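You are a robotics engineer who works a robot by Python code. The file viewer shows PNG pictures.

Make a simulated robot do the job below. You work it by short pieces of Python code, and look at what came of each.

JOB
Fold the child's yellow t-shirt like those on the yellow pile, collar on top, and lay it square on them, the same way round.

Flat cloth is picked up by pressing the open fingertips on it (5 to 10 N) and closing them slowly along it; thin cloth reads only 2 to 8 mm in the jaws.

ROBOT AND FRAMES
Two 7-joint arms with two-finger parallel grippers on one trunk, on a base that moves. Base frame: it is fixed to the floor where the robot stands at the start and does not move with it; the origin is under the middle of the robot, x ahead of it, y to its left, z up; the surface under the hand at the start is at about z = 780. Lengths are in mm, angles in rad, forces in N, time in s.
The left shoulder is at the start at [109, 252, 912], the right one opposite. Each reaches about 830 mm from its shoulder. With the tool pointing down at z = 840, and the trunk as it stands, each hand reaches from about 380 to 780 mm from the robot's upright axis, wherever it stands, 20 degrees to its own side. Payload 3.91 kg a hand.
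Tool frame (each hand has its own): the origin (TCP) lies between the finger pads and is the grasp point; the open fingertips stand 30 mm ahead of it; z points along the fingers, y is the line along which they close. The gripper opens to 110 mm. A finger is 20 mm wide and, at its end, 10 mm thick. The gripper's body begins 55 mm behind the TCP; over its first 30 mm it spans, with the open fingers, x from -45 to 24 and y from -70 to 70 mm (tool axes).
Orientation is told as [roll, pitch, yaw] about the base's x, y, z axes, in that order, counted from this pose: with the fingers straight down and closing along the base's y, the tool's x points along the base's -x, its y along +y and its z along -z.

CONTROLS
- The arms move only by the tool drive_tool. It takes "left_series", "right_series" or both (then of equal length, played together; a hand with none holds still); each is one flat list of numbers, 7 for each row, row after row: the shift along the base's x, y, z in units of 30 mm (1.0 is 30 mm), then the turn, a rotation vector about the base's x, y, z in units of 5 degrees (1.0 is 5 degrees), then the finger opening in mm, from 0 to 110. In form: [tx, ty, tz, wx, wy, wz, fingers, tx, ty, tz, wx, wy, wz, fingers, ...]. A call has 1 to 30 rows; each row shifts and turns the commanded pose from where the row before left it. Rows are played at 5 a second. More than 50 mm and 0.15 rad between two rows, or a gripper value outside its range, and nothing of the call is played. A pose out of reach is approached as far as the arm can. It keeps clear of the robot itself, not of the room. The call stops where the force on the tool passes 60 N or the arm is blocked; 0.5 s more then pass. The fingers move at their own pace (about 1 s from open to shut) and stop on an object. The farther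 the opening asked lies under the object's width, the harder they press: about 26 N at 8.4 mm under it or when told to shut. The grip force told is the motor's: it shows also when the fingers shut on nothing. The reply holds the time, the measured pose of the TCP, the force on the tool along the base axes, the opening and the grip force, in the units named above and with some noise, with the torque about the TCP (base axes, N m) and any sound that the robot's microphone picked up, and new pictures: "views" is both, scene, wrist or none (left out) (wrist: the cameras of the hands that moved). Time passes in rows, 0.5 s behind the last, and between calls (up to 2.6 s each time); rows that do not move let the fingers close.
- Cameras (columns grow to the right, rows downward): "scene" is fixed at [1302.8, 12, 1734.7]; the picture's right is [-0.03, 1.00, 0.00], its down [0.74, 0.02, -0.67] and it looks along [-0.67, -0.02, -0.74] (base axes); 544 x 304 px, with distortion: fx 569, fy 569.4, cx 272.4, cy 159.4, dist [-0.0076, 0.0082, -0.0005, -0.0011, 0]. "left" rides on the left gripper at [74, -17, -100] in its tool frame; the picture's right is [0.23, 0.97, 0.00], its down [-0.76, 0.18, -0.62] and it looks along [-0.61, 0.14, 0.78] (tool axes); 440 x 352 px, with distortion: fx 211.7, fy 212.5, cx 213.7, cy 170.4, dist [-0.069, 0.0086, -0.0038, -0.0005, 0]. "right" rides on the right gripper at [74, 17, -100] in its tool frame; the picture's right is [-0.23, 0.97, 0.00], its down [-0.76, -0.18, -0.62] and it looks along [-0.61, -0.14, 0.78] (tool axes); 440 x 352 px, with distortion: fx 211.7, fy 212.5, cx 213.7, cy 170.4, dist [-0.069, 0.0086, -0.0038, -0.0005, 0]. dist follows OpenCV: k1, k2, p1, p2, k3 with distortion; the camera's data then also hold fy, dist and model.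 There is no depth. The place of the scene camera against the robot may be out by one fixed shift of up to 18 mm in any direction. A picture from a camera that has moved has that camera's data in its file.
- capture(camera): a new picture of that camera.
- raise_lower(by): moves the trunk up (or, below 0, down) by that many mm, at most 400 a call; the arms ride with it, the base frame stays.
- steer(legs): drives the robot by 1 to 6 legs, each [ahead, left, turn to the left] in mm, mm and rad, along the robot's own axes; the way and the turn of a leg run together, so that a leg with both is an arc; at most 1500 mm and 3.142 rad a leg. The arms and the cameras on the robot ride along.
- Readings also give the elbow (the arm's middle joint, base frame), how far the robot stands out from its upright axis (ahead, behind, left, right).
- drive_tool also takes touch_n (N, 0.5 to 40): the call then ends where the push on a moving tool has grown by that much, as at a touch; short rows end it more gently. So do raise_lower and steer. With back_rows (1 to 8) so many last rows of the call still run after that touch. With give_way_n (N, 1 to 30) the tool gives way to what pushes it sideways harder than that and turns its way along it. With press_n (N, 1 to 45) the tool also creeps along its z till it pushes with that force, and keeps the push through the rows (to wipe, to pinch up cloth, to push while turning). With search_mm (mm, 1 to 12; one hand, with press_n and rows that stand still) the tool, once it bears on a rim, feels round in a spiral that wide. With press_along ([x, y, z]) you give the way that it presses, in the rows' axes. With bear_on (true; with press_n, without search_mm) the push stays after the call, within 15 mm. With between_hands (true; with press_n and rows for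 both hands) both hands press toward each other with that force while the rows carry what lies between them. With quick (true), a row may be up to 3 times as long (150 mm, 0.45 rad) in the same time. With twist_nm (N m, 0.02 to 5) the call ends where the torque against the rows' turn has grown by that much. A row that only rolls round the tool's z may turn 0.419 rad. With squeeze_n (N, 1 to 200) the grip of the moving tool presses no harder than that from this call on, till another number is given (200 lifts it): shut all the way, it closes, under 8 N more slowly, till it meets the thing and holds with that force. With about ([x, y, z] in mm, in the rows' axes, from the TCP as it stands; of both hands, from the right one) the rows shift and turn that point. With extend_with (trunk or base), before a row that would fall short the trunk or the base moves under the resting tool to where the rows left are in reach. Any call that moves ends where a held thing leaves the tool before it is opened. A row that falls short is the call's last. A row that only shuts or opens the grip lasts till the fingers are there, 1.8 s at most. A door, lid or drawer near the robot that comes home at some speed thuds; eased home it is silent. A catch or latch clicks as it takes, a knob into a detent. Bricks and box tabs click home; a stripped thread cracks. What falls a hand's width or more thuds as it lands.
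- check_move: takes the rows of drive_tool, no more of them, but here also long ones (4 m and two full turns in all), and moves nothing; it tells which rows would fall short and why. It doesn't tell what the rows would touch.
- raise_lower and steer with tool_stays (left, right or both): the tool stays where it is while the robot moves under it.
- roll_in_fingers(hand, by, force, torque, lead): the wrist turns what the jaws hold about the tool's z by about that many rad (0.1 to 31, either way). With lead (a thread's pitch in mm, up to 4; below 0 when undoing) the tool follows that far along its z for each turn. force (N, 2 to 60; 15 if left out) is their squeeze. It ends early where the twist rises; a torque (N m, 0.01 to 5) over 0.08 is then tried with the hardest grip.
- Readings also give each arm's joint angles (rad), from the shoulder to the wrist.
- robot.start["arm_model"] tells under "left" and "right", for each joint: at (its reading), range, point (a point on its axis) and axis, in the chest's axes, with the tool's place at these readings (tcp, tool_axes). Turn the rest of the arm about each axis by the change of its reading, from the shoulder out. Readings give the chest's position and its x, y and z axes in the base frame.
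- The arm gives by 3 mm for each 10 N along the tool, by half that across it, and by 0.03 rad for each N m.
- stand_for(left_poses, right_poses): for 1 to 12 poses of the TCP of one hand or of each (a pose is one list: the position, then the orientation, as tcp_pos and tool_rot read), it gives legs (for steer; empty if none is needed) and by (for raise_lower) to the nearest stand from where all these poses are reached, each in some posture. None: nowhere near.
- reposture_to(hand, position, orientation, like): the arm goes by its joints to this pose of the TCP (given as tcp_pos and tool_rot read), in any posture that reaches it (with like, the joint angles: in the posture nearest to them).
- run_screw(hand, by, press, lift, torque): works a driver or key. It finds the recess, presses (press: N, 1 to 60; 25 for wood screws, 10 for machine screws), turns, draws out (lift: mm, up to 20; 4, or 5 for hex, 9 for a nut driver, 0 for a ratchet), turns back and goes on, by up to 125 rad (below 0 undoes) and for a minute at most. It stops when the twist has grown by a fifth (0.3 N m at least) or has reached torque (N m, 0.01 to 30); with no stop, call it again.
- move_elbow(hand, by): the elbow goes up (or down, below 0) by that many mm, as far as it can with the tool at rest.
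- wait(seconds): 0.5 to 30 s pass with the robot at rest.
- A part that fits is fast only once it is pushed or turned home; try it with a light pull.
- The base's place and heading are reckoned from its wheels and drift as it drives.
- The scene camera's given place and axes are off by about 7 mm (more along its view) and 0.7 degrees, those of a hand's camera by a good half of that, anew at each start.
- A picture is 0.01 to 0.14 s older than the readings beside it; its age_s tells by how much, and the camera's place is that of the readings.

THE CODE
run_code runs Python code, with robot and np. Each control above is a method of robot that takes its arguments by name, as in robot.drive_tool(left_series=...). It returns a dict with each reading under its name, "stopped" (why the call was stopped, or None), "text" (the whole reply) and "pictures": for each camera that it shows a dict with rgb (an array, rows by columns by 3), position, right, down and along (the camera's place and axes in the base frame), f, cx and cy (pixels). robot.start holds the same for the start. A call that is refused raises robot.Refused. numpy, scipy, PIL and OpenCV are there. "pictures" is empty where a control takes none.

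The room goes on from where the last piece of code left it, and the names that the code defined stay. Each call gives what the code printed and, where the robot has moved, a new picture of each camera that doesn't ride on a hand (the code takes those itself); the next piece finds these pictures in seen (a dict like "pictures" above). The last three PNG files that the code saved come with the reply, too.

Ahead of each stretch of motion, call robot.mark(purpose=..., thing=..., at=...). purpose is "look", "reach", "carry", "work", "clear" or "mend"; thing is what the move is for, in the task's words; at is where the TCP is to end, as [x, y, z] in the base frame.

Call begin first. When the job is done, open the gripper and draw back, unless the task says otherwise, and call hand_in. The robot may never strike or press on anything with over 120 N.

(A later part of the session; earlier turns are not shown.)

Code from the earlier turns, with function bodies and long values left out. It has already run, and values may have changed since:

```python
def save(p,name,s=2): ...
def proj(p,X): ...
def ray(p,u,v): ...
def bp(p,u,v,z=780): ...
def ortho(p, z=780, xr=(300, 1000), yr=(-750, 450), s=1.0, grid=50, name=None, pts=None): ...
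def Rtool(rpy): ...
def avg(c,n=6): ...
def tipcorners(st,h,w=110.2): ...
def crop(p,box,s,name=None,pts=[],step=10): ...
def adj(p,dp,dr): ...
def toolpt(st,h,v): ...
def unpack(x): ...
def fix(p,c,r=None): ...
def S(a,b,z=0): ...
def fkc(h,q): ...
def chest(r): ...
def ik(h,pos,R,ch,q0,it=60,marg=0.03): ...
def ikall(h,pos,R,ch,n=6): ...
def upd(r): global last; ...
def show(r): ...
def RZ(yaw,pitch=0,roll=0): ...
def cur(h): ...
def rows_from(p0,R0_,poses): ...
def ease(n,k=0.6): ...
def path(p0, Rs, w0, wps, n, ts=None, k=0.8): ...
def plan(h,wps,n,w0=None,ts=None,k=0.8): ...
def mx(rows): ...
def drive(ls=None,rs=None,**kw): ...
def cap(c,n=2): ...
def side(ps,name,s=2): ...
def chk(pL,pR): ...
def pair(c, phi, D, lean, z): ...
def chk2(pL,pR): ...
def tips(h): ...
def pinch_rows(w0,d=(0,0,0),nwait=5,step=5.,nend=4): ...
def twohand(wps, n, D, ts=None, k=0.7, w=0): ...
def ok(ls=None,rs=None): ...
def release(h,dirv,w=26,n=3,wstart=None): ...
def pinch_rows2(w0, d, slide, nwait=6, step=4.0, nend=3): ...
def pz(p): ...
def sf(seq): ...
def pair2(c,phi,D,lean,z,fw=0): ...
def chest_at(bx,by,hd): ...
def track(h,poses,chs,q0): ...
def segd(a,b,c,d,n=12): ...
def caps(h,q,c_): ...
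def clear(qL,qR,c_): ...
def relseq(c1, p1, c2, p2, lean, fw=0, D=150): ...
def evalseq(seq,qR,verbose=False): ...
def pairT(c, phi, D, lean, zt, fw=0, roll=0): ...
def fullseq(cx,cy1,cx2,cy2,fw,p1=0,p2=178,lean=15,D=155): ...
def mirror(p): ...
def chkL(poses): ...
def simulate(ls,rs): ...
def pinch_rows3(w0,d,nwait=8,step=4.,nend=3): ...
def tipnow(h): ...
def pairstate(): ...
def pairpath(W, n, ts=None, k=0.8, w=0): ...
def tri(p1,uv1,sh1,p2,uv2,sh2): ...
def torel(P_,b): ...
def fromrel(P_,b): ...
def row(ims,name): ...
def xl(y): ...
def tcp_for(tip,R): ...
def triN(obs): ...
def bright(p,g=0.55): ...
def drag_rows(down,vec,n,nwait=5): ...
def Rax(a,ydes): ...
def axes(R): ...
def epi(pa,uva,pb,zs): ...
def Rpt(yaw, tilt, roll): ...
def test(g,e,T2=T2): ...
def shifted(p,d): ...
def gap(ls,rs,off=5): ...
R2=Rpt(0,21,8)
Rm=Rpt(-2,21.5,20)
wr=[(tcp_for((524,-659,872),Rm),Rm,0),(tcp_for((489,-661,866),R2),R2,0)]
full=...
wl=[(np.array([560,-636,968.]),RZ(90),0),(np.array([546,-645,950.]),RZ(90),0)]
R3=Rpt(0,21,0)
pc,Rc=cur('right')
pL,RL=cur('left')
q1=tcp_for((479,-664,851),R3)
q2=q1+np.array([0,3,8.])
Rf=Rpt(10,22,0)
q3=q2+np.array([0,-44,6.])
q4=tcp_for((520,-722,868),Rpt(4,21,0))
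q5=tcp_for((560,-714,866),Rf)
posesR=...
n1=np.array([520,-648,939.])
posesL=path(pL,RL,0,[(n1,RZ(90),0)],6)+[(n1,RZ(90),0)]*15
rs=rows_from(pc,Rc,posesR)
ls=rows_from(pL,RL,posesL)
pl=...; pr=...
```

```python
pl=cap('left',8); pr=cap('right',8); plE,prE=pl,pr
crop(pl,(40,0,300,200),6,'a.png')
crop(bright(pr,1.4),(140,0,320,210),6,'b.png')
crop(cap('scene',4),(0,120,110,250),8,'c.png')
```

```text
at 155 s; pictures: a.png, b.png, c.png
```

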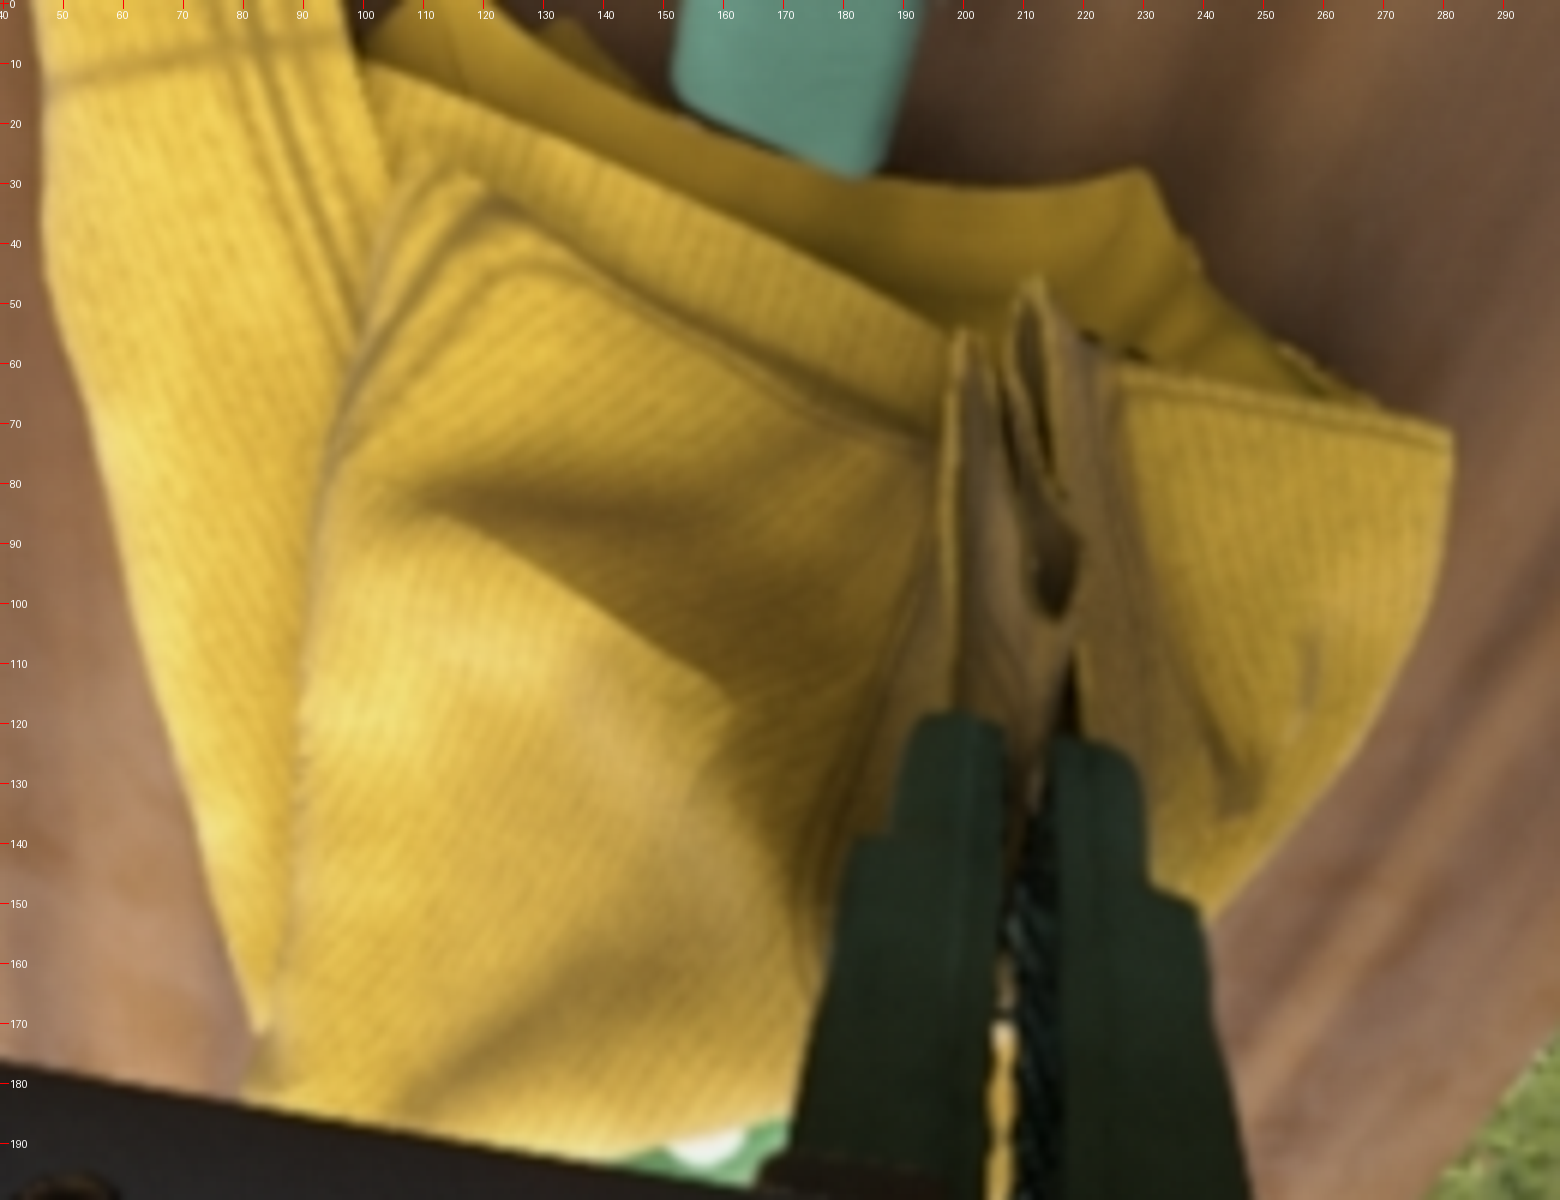

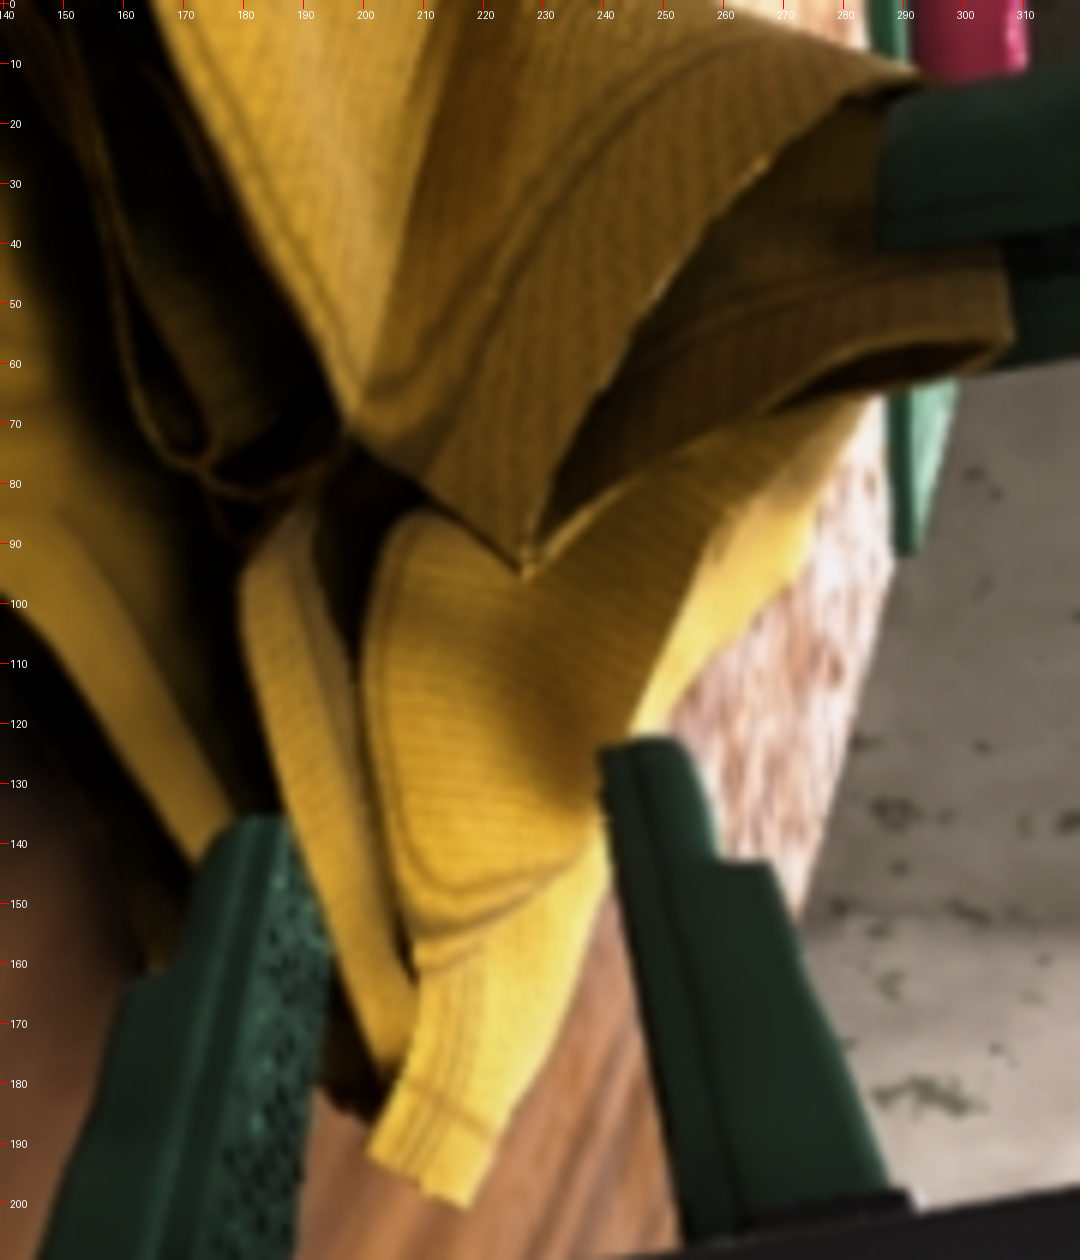

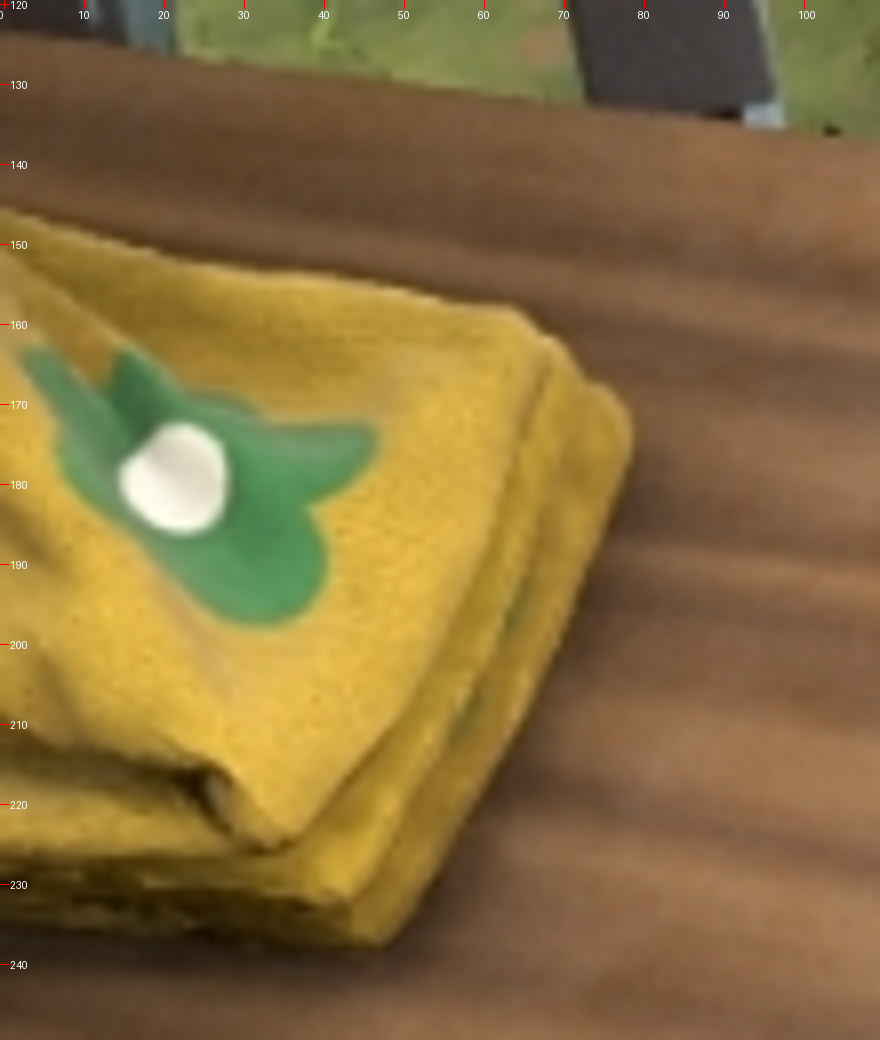

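```python
pls=shifted(pl,(5,0,0))
def match(pa,uv,pb,curve,zr=(800,920)):
    cv_=np.array(curve,float); s=np.linspace(0,len(cv_)-1,400); cu=np.c_[np.interp(s,range(len(cv_)),cv_[:,0]),np.interp(s,range(len(cv_)),cv_[:,1])]
    best=None
    for z in np.arange(*zr,0.5):
        X=bp(pa,*uv,z); d=np.linalg.norm(cu-np.array(proj(pb,X)).ravel(),axis=1).min()
        if best is None or d<best[0]: best=(round(float(d),1),X.round(1))
    return best
seam=[(209,162),(208,155),(204,138),(201,122),(200,110),(201,98),(204,88),(209,84)]
for uv in [(114,26),(123,32),(137,42),(150,50),(163,58),(175,65),(186,70),(194,73)]: print(uv,match(pls,uv,pr,seam))
hem=[(203,177),(195,158),(188,135),(182,115),(179,98),(184,87)]
for uv in [(103,10),(125,18),(150,31),(175,44),(195,55)]: print('hem',uv,match(pls,uv,pr,hem))
print('stitch corner',triN([(pls,(127,43)),(pr,(213,147))]))
print('near collar tip',triN([(pls,(212,46)),(pr,(227,95))]))
print('near neck-shoulder',triN([(pls,(225,61)),(pr,(198,70))]))
print('near corner',[bp(pls,281,72,z).round() for z in (825,835,845)])
print('far ridge',[bp(pls,95,78,z).round() for z in (840,850,860)],[bp(pls,89,130,z).round() for z in (840,850,860)])
print('hem far edge',[bp(pls,*uv,825).round() for uv in ((46,0),(47,40),(60,95),(75,145),(82,170))])
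```

```text
(114, 26) (1.2, array([ 614.3, -687.5,  833. ]))
(123, 32) (0.2, array([ 606.8, -684.7,  833.5]))
(137, 42) (0.1, array([ 595.4, -679.2,  832. ]))
(150, 50) (0.2, array([ 584.2, -675.1,  831.5]))
(163, 58) (0.1, array([ 572.3, -671.2,  832. ]))
(175, 65) (0.1, array([ 560.9, -668.2,  834.5]))
(186, 70) (0.1, array([ 550.4, -667.5,  839.5]))
(194, 73) (0.1, array([ 542.9, -667.8,  844.5]))
hem (103, 10) (0.2, array([ 626.3, -696.2,  824.5]))
hem (125, 18) (0.0, array([ 608.2, -694. ,  824. ]))
hem (150, 31) (0.2, array([ 587. , -688.5,  823. ]))
hem (175, 44) (0.0, array([ 564.5, -682.9,  822.5]))
hem (195, 55) (0.2, array([ 545.3, -678.1,  824. ]))
stitch corner (array([ 601.6, -677.5,  837.8]), [0.6, 0.6])
near collar tip (array([ 533.6, -696.3,  876.2]), [0.5, 0.5])
near neck-shoulder (array([ 520.3, -685. ,  854.9]), [0.0, 0.0])
near corner [array([ 463., -683.,  825.]), array([ 466., -684.,  835.]), array([ 470., -686.,  845.])]
far ridge [array([ 631., -644.,  840.]), array([ 626., -647.,  850.]), array([ 621., -651.,  860.])] [array([ 643., -587.,  840.]), array([ 637., -594.,  850.]), array([ 632., -600.,  860.])]
hem far edge [array([ 673., -695.,  825.]), array([ 678., -664.,  825.]), array([ 676., -613.,  825.]), array([ 671., -552.,  825.]), array([ 668., -513.,  825.])]
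at 155 s; pictures: none, as the robot has not moved
```

```python
Rf=Rpt(10,18,-8); pc,Rc=cur('right')
qa=tcp_for((561,-704,866),Rf)
rs=plan('right',[(qa,Rf,40)],5); ls=plan('left',[(np.array([512,-648,954.]),RZ(90),0)],5,w0=0)
simulate(ls,rs)
if ok(ls,rs):
    robot.mark(purpose='mend',thing="yellow t-shirt's far shoulder seam",at=[float(v) for v in tcp_for((565,-650,852),Rf)])
    drive(ls,rs)
    pl=cap('left',8); pr=cap('right',8)
    crop(pl,(40,0,300,200),6,'a.png')
    crop(bright(pr,1.4),(140,0,320,210),6,'b.png',pts=tips('right'))
```

```text
ik err 0.0 0.0 clear [59, 63, 68, 72, 75] ('cam', 'body')
[(np.float64(4.7), np.float64(0.001)), (np.float64(2.7), np.float64(0.045))] every row is in reach
t 156.9 stopped None
left [511.9, -648.3, 954.0] [-0.3  0.1 89.8] F [0.5, 0.2, -0.6] w 3.7 26.2 q [2.384, 0.099, -1.735, 1.904, -1.328, 1.351, -0.059]
right [555.6, -731.7, 875.5] [ 71.6   7.8 -12.7] F [-0.5, -0.3, -0.4] w 38.1 0.1 q [0.749, 1.152, -0.756, 2.346, -1.707, 0.323, -1.95]
at 157 s; pictures: scene, a.png, b.png
```

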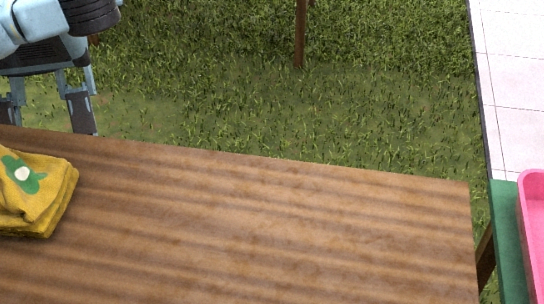

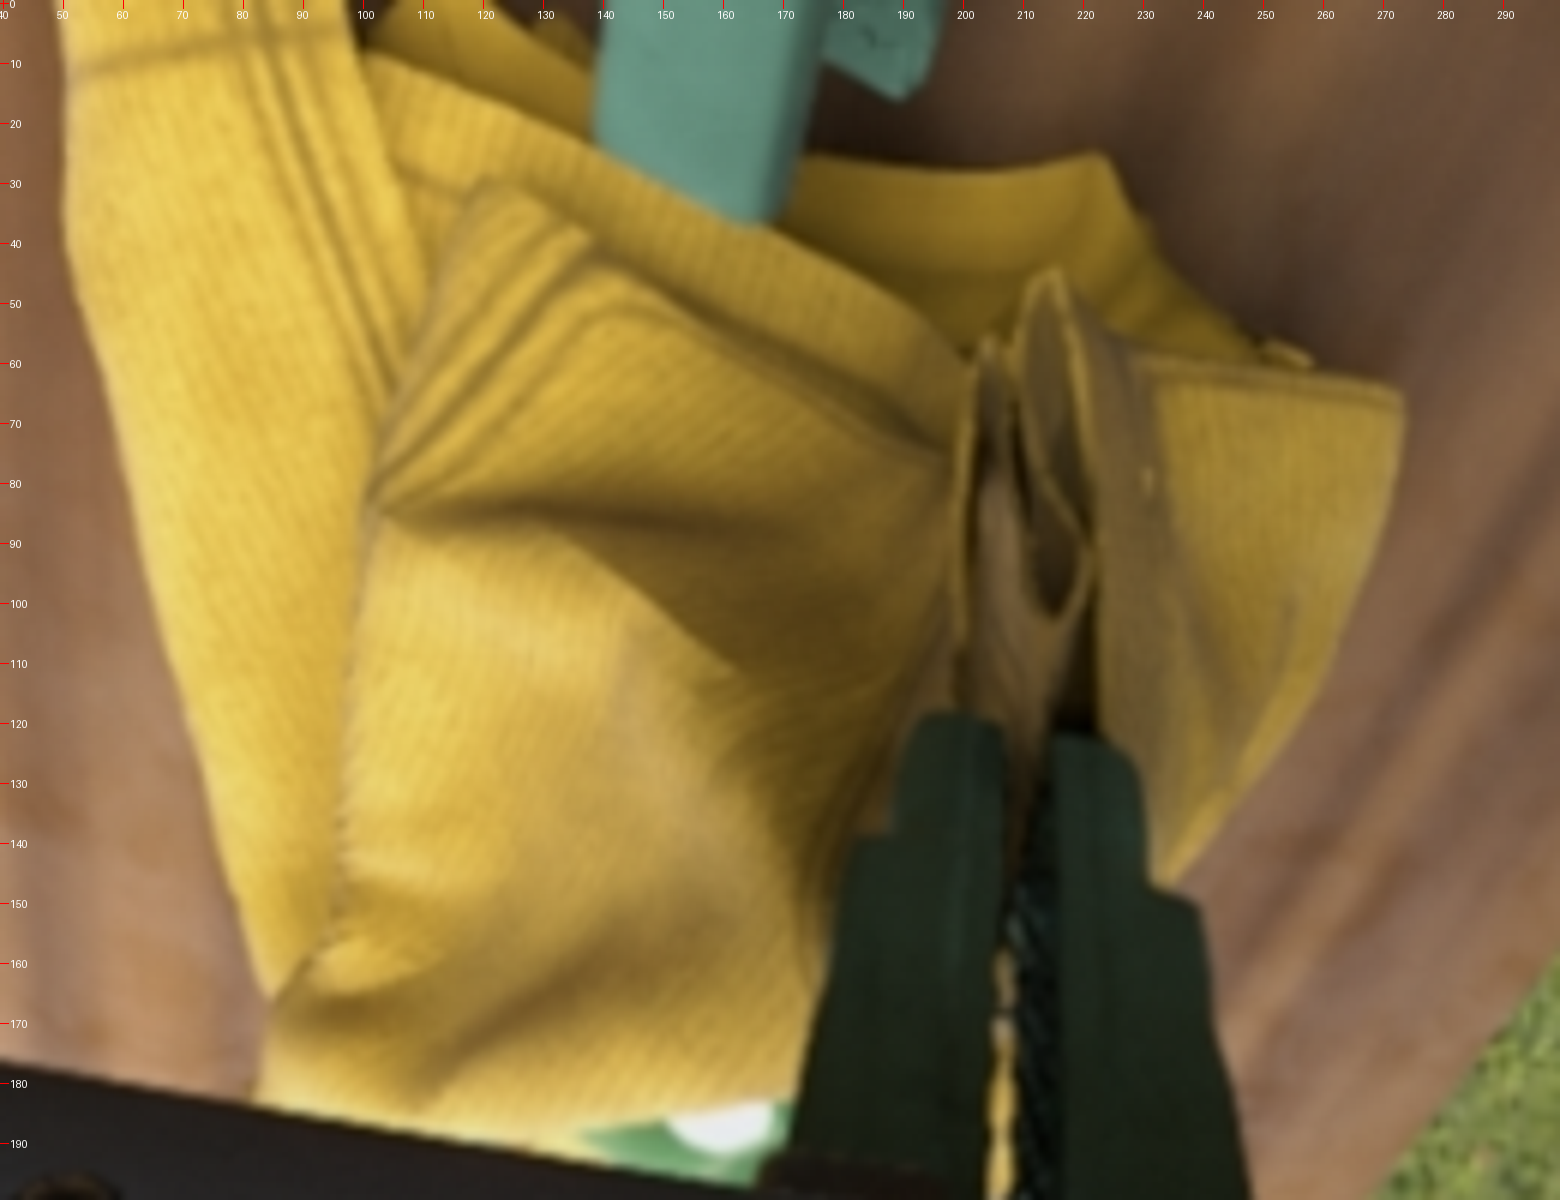

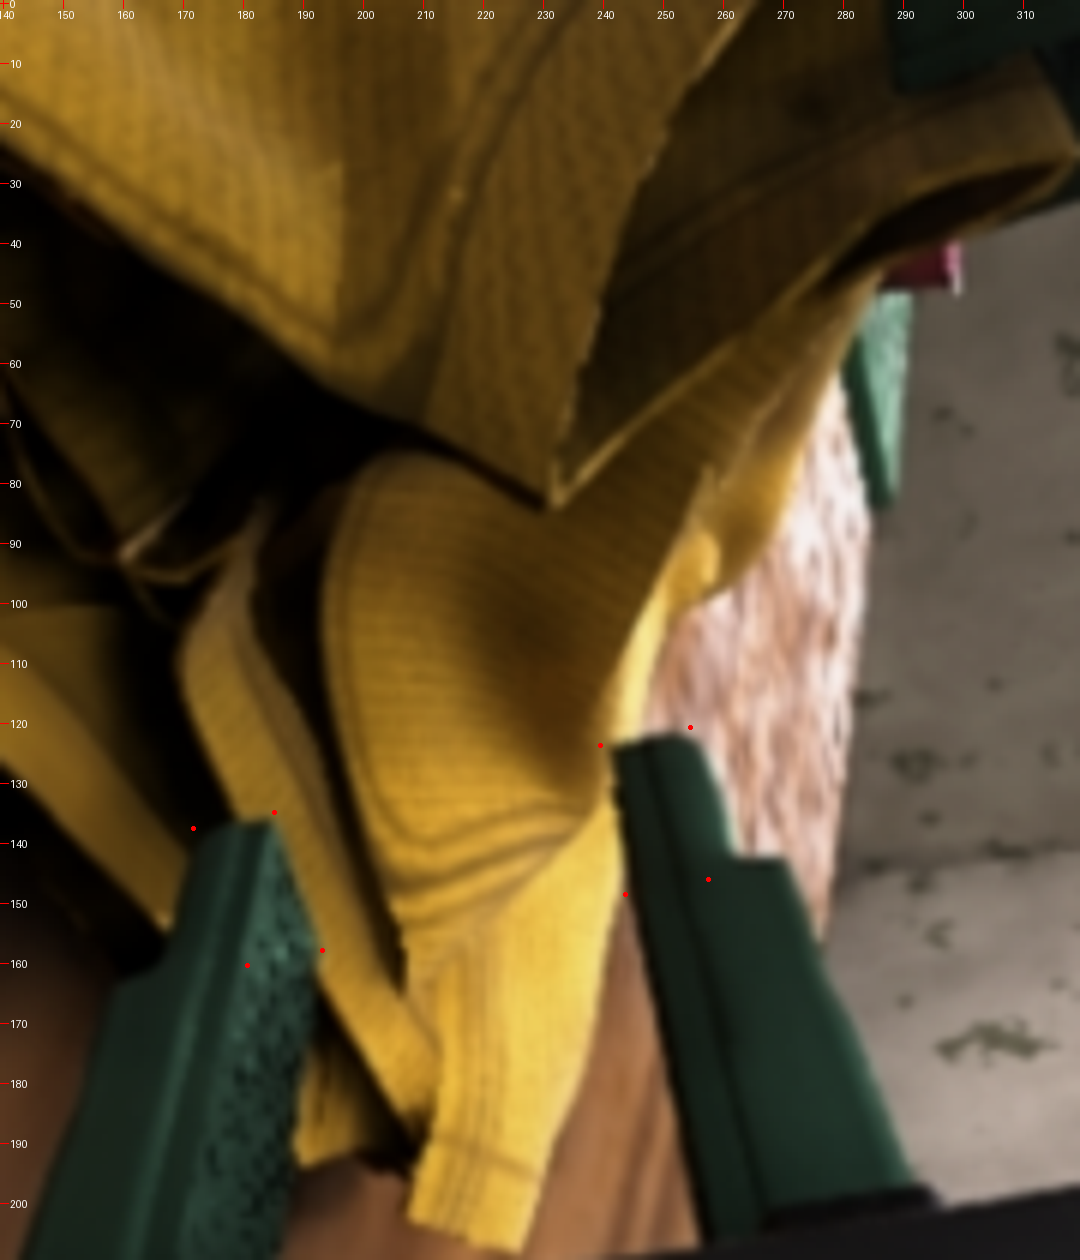

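```python
plF,prF=pl,pr
pls=shifted(pl,(5,0,0))
seam=[(207,165),(206,155),(202,143),(197,128),(194,112),(193,100),(194,88),(198,78),(205,74)]
for uv in [(120,29),(138,41),(150,49),(163,57),(175,64),(186,71),(197,76)]: print(uv,match(pls,uv,pr,seam))
hem=[(208,185),(193,162),(180,137),(169,115),(170,105),(176,94),(182,85)]
for uv in [(103,7),(125,17),(150,29),(175,42),(190,50),(199,57)]: print('hem',uv,match(pls,uv,pr,hem))
print('stitch corner',triN([(pls,(141,51)),(pr,(207,140))]))
print('near collar tip',triN([(pls,(214,44)),(pr,(232,83))]))
print('near neck-shoulder',triN([(pls,(229,58)),(pr,(193,63))]))
print('near corner',[bp(pls,273,65,z).round() for z in (825,835,845)])
g=pr['rgb'].astype(float)/255
q=dict(pr); q['rgb']=(np.clip(g*2.0,0,1)**0.5*255).astype(np.uint8)
crop(q,(140,40,240,180),8,'b.png')
```

```text
(120, 29) (1.6, array([ 609.6, -683.8,  830. ]))
(138, 41) (0.2, array([ 592.1, -678. ,  833.5]))
(150, 49) (0.1, array([ 580.8, -673.7,  834. ]))
(163, 57) (0.2, array([ 568.2, -669.7,  835. ]))
(175, 64) (0.1, array([ 556. , -666.8,  838.5]))
(186, 71) (0.1, array([ 544.6, -664.1,  843. ]))
(197, 76) (0.0, array([ 533.6, -664.4,  852. ]))
hem (103, 7) (1.9, array([ 625. , -697.7,  828. ]))
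hem (125, 17) (0.2, array([ 606.3, -693.7,  826.5]))
hem (150, 29) (0.1, array([ 584.1, -688.6,  824.5]))
hem (175, 42) (0.2, array([ 560.1, -682.8,  824. ]))
hem (190, 50) (0.1, array([ 545.1, -679.1,  824.5]))
hem (199, 57) (0.0, array([ 535.2, -676.8,  834. ]))
stitch corner (array([ 587.7, -670.5,  836.8]), [0.7, 0.7])
near collar tip (array([ 525. , -697.7,  891.5]), [0.5, 0.5])
near neck-shoulder (array([ 511. , -688.2,  870. ]), [0.2, 0.2])
near corner [array([ 462., -685.,  825.]), array([ 465., -686.,  835.]), array([ 468., -688.,  845.])]
at 157 s; pictures: b.png
```

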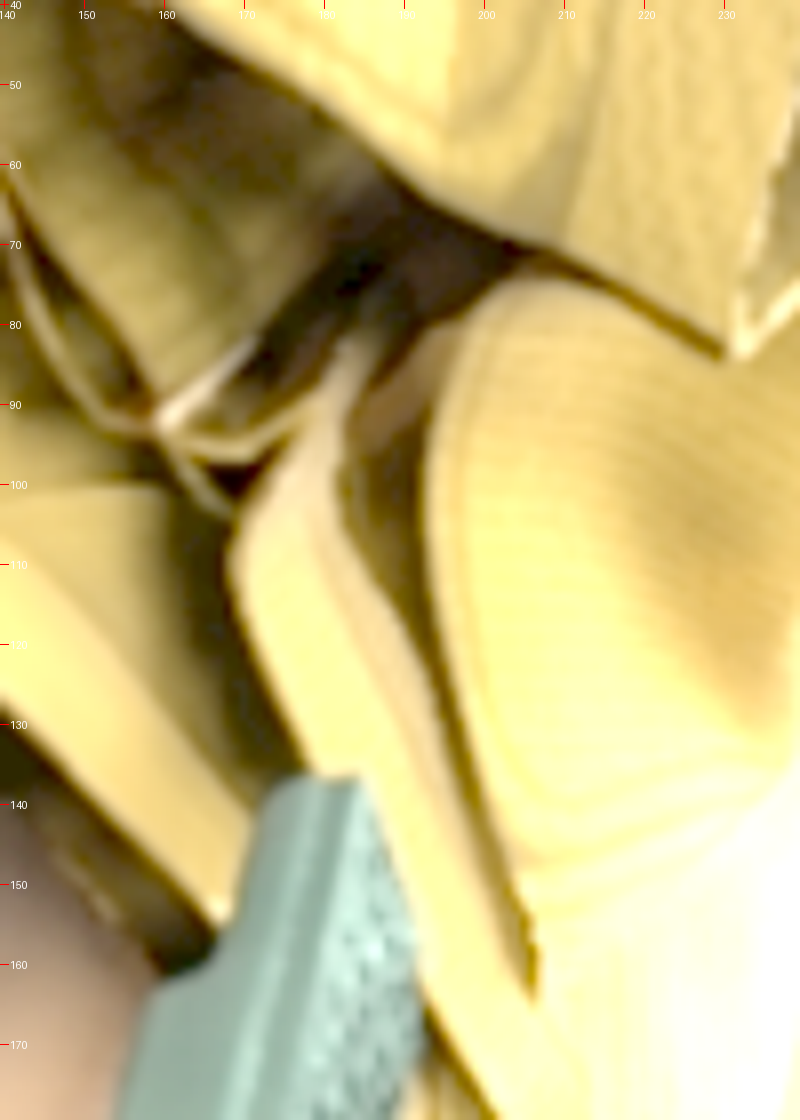

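```python
Ax=axes(Rf); w=38.1
def tcpB(B): return np.array(B,float)+(w/2+10)*Ax[1]-30*Ax[2]
wp=[(tcpB(B),Rf,w) for B in [(549,-683,830),(551,-667,826.8),(554,-655,827.5),(556,-644,830.5)]]
print([x[0].round() for x in wp],cur('right')[0])
rs=plan('right',wp,14,w0=w,k=0.5)
simulate([0.]*len(rs),rs)
if ok(None,rs):
    drive(None,rs,touch_n=3)
    pl=cap('left',4); pr=cap('right',4); side([pl,bright(pr,1.3)],'a.png',2)
```

```text
[array([ 550., -703.,  867.]), array([ 552., -687.,  863.]), array([ 555., -675.,  864.]), array([ 557., -664.,  867.])] [ 555.6 -731.7  875.5]
ik err 0.0 0.001 clear [74, 73, 72, 71, 70, 70, 69, 69, 69, 65, 61, 58, 54, 52] ('body', 'body')
[(np.float64(6.6), np.float64(0.001))] every row is in reach
t 160.7 stopped None
left [511.9, -648.2, 953.9] [-0.3  0.1 89.8] F [0.4, 0.1, -0.7] w 3.7 26.2 q [2.384, 0.099, -1.735, 1.904, -1.328, 1.351, -0.059]
right [556.8, -664.5, 867.8] [ 71.6   7.7 -12.6] F [-0.2, -0.7, -0.7] w 38.1 0.0 q [0.784, 0.848, -0.759, 2.293, -2.082, 0.531, -1.688]
at 161 s; pictures: scene, a.png
```

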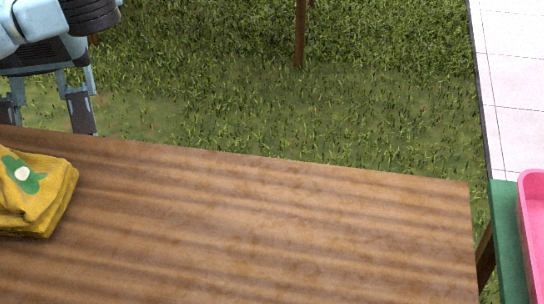

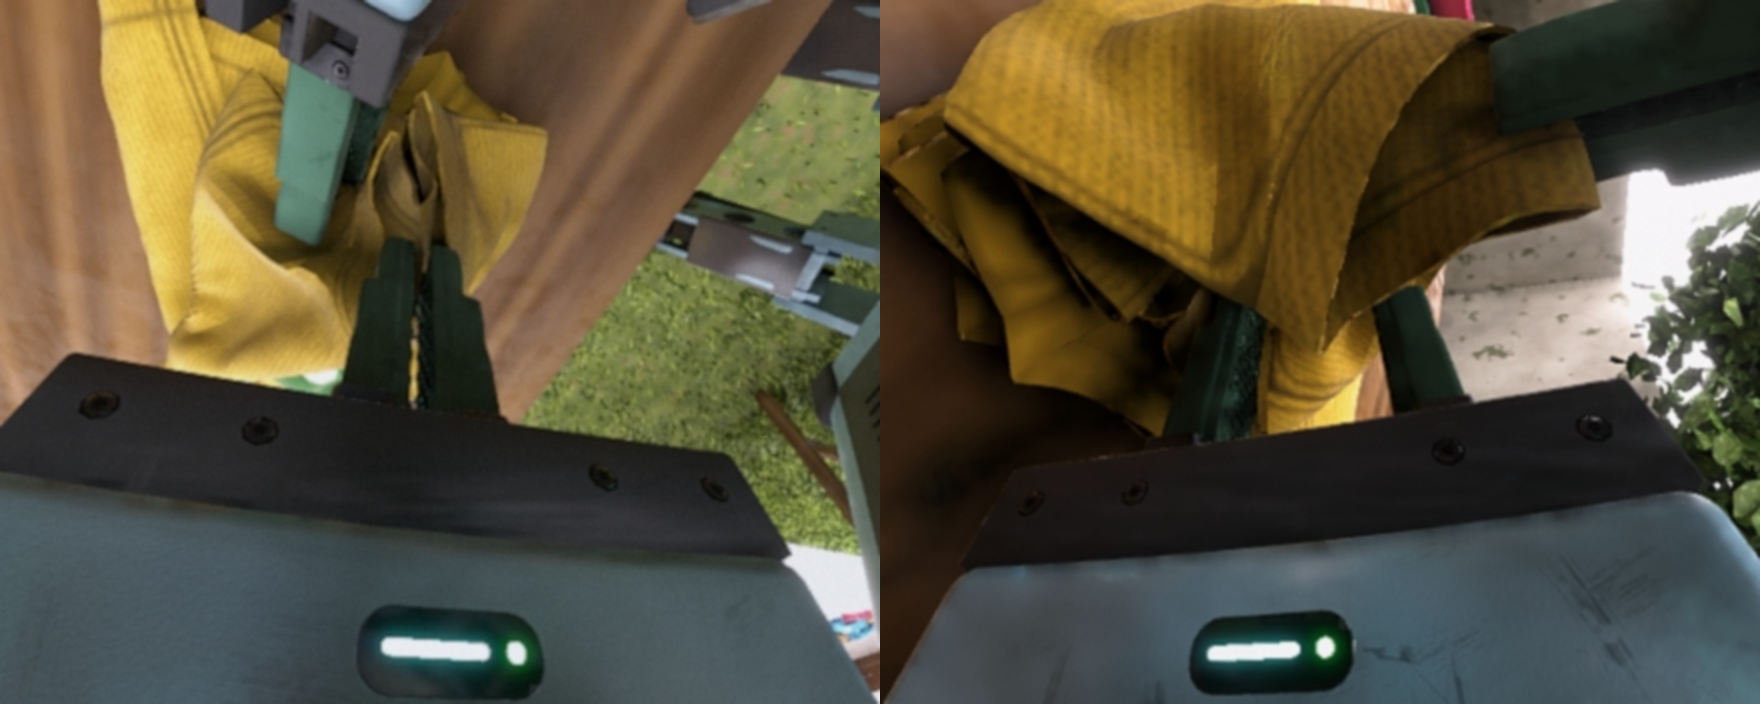

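```python
pl=cap('left',10); pr=cap('right',10); pls=shifted(pl,(5,0,0))
crop(bright(pls,1.5),(100,30,230,150),9,'a.png',pts=tips('right'))
crop(bright(pr,2.2),(120,110,290,230),8,'b.png',pts=tips('right'))
print(np.round(tips('right')))
```

```text
[[ 566. -647.  830.]
 [ 568. -644.  839.]
 [ 575. -633.  875.]
 [ 577. -630.  884.]
 [ 547. -642.  832.]
 [ 548. -640.  842.]
 [ 556. -629.  878.]
 [ 558. -626.  887.]]
at 161 s; pictures: a.png, b.png
```

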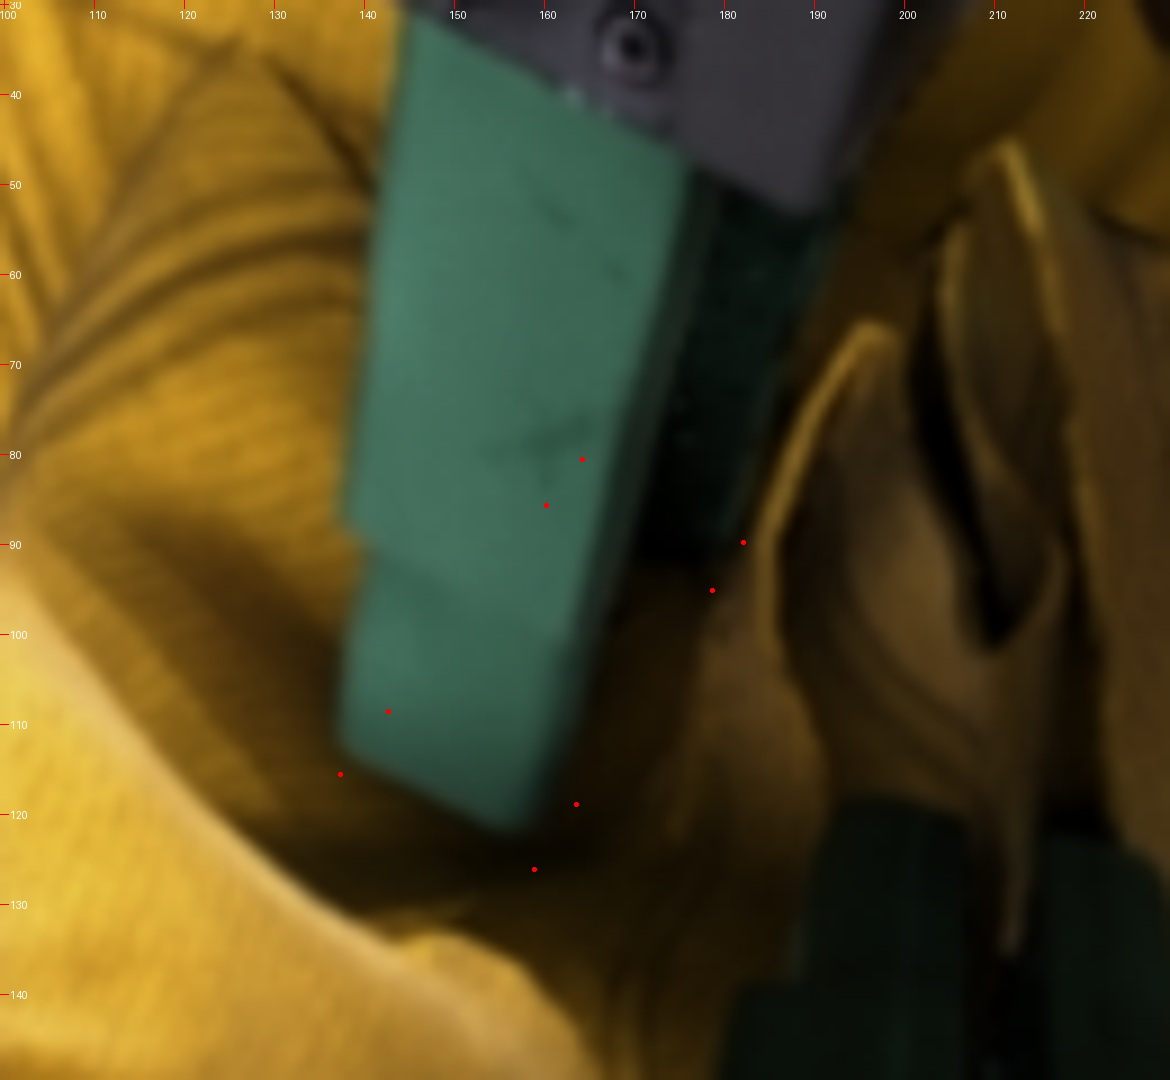

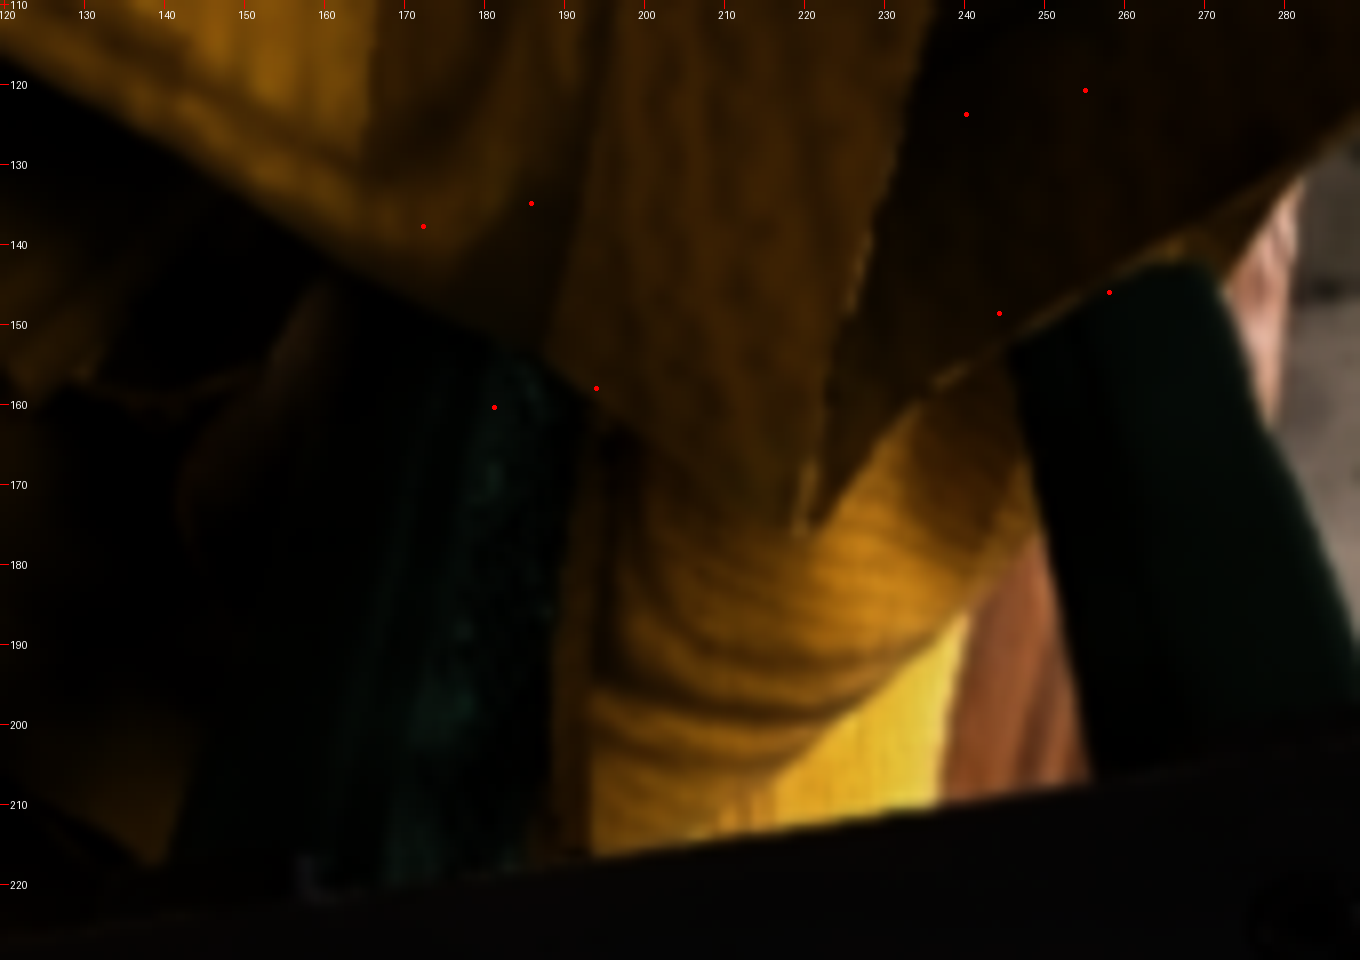

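```python
pc,Rc=cur('right'); Ax=axes(Rf)
B0=pc+30*Ax[2]-(38.1/2+10)*Ax[1]; print(B0)
def tcpB(B,w): return np.array(B,float)+(w/2+10)*Ax[1]-30*Ax[2]
poses=[]
n=6
for i in range(n):
    t=(i+1)/n; w=38.1+(70-38.1)*t
    poses.append((tcpB(B0+np.array([-1,-2,-4.5])*max(0,(t-.3)/.7),w),Rf,w))
rs=rows_from(pc,Rc,poses)
simulate([0.]*len(rs),rs)
if ok(None,rs):
    drive(None,rs,touch_n=6)
    pl=cap('left',10); pr=cap('right',10); pls=shifted(pl,(5,0,0))
    side([pl,bright(pr,1.3)],'a.png',2)
    crop(bright(pls,1.5),(100,30,230,150),9,'b.png',pts=tips('right'))
    print(np.round(tips('right')))
```

```text
[ 556.229 -644.454  831.17 ]
ik err 0.0 0.0 clear [49, 47, 46, 45, 43, 42] ('body', 'body')
[(np.float64(2.7), np.float64(0.004))] every row is in reach
t 162.5 stopped None
left [511.9, -648.2, 953.9] [-0.3  0.1 89.8] F [0.4, 0.2, -0.6] w 3.7 25.9 q [2.384, 0.099, -1.735, 1.904, -1.328, 1.351, -0.059]
right [559.0, -662.5, 877.2] [ 72.    7.4 -12.2] F [0.1, -0.5, -0.6] w 70.4 0.0 q [0.806, 0.845, -0.754, 2.3, -2.068, 0.546, -1.681]
[[ 565. -649.  824.]
 [ 567. -646.  834.]
 [ 580. -627.  900.]
 [ 582. -624.  909.]
 [ 546. -645.  827.]
 [ 548. -642.  836.]
 [ 561. -623.  903.]
 [ 563. -620.  912.]]
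at 163 s; pictures: scene, a.png, b.png
```

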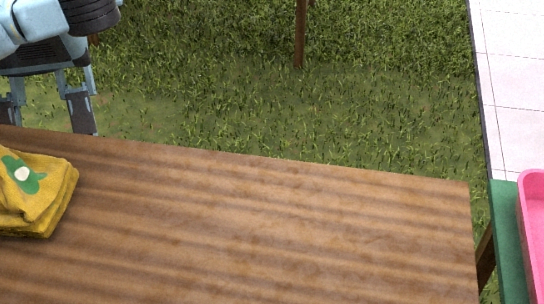

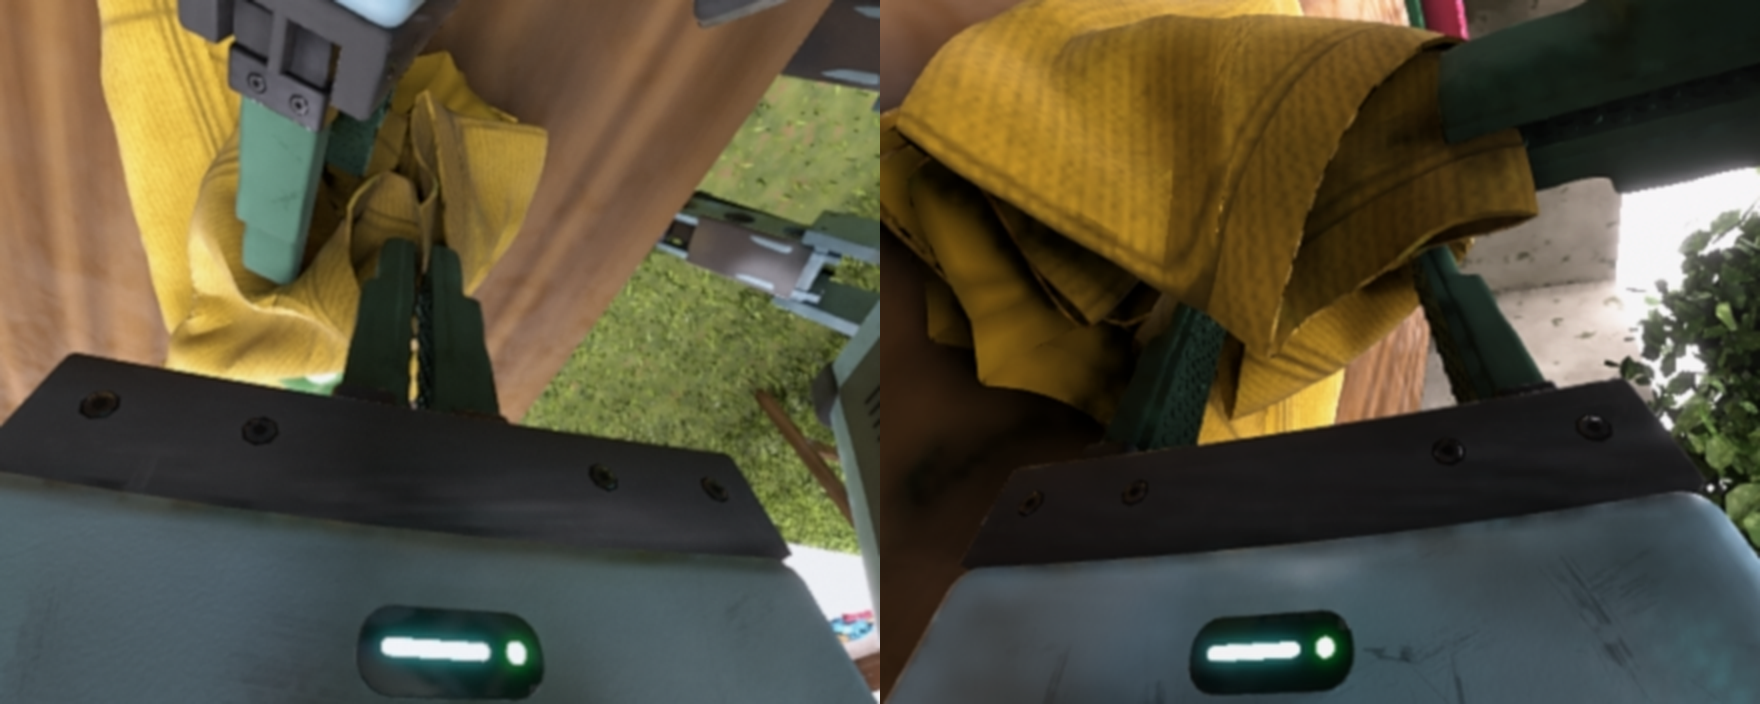

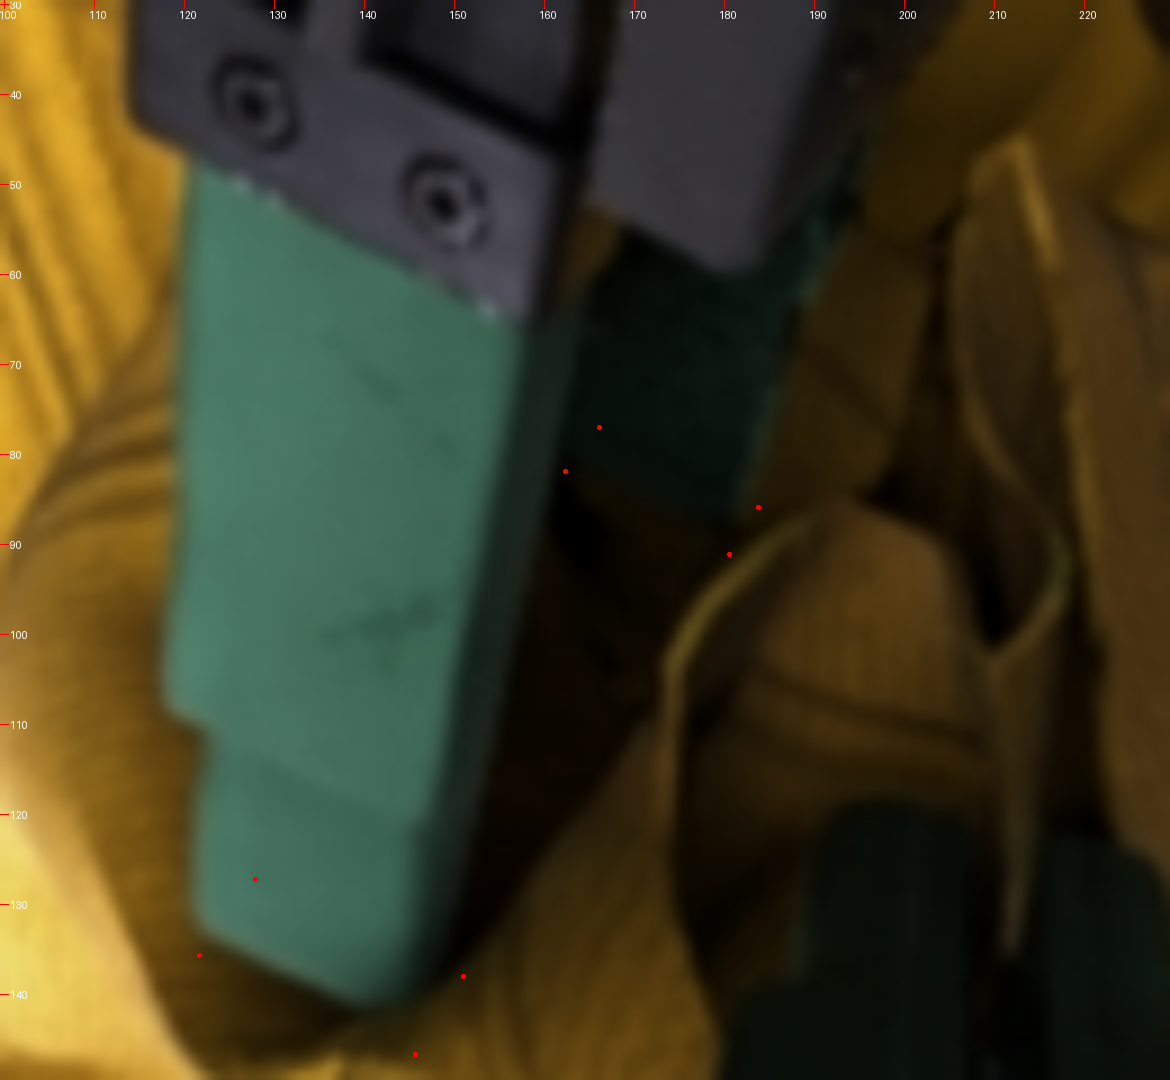

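```python
pl=cap('left',16); pr=cap('right',16); pls=shifted(pl,(5,0,0))
def gam(p,k,g_):
    q=dict(p); q['rgb']=(np.clip(p['rgb'].astype(float)/255*k,0,1)**g_*255).astype(np.uint8); return q
crop(gam(pls,2.2,0.7),(130,60,220,160),11,'a.png',pts=tips('right'))
crop(gam(pr,1.3,0.6),(110,100,300,230),7,'b.png',pts=tips('right'))
crop(cap('scene',4),(0,100,110,250),7,'c.png')
```

```text
at 163 s; pictures: a.png, b.png, c.png
```

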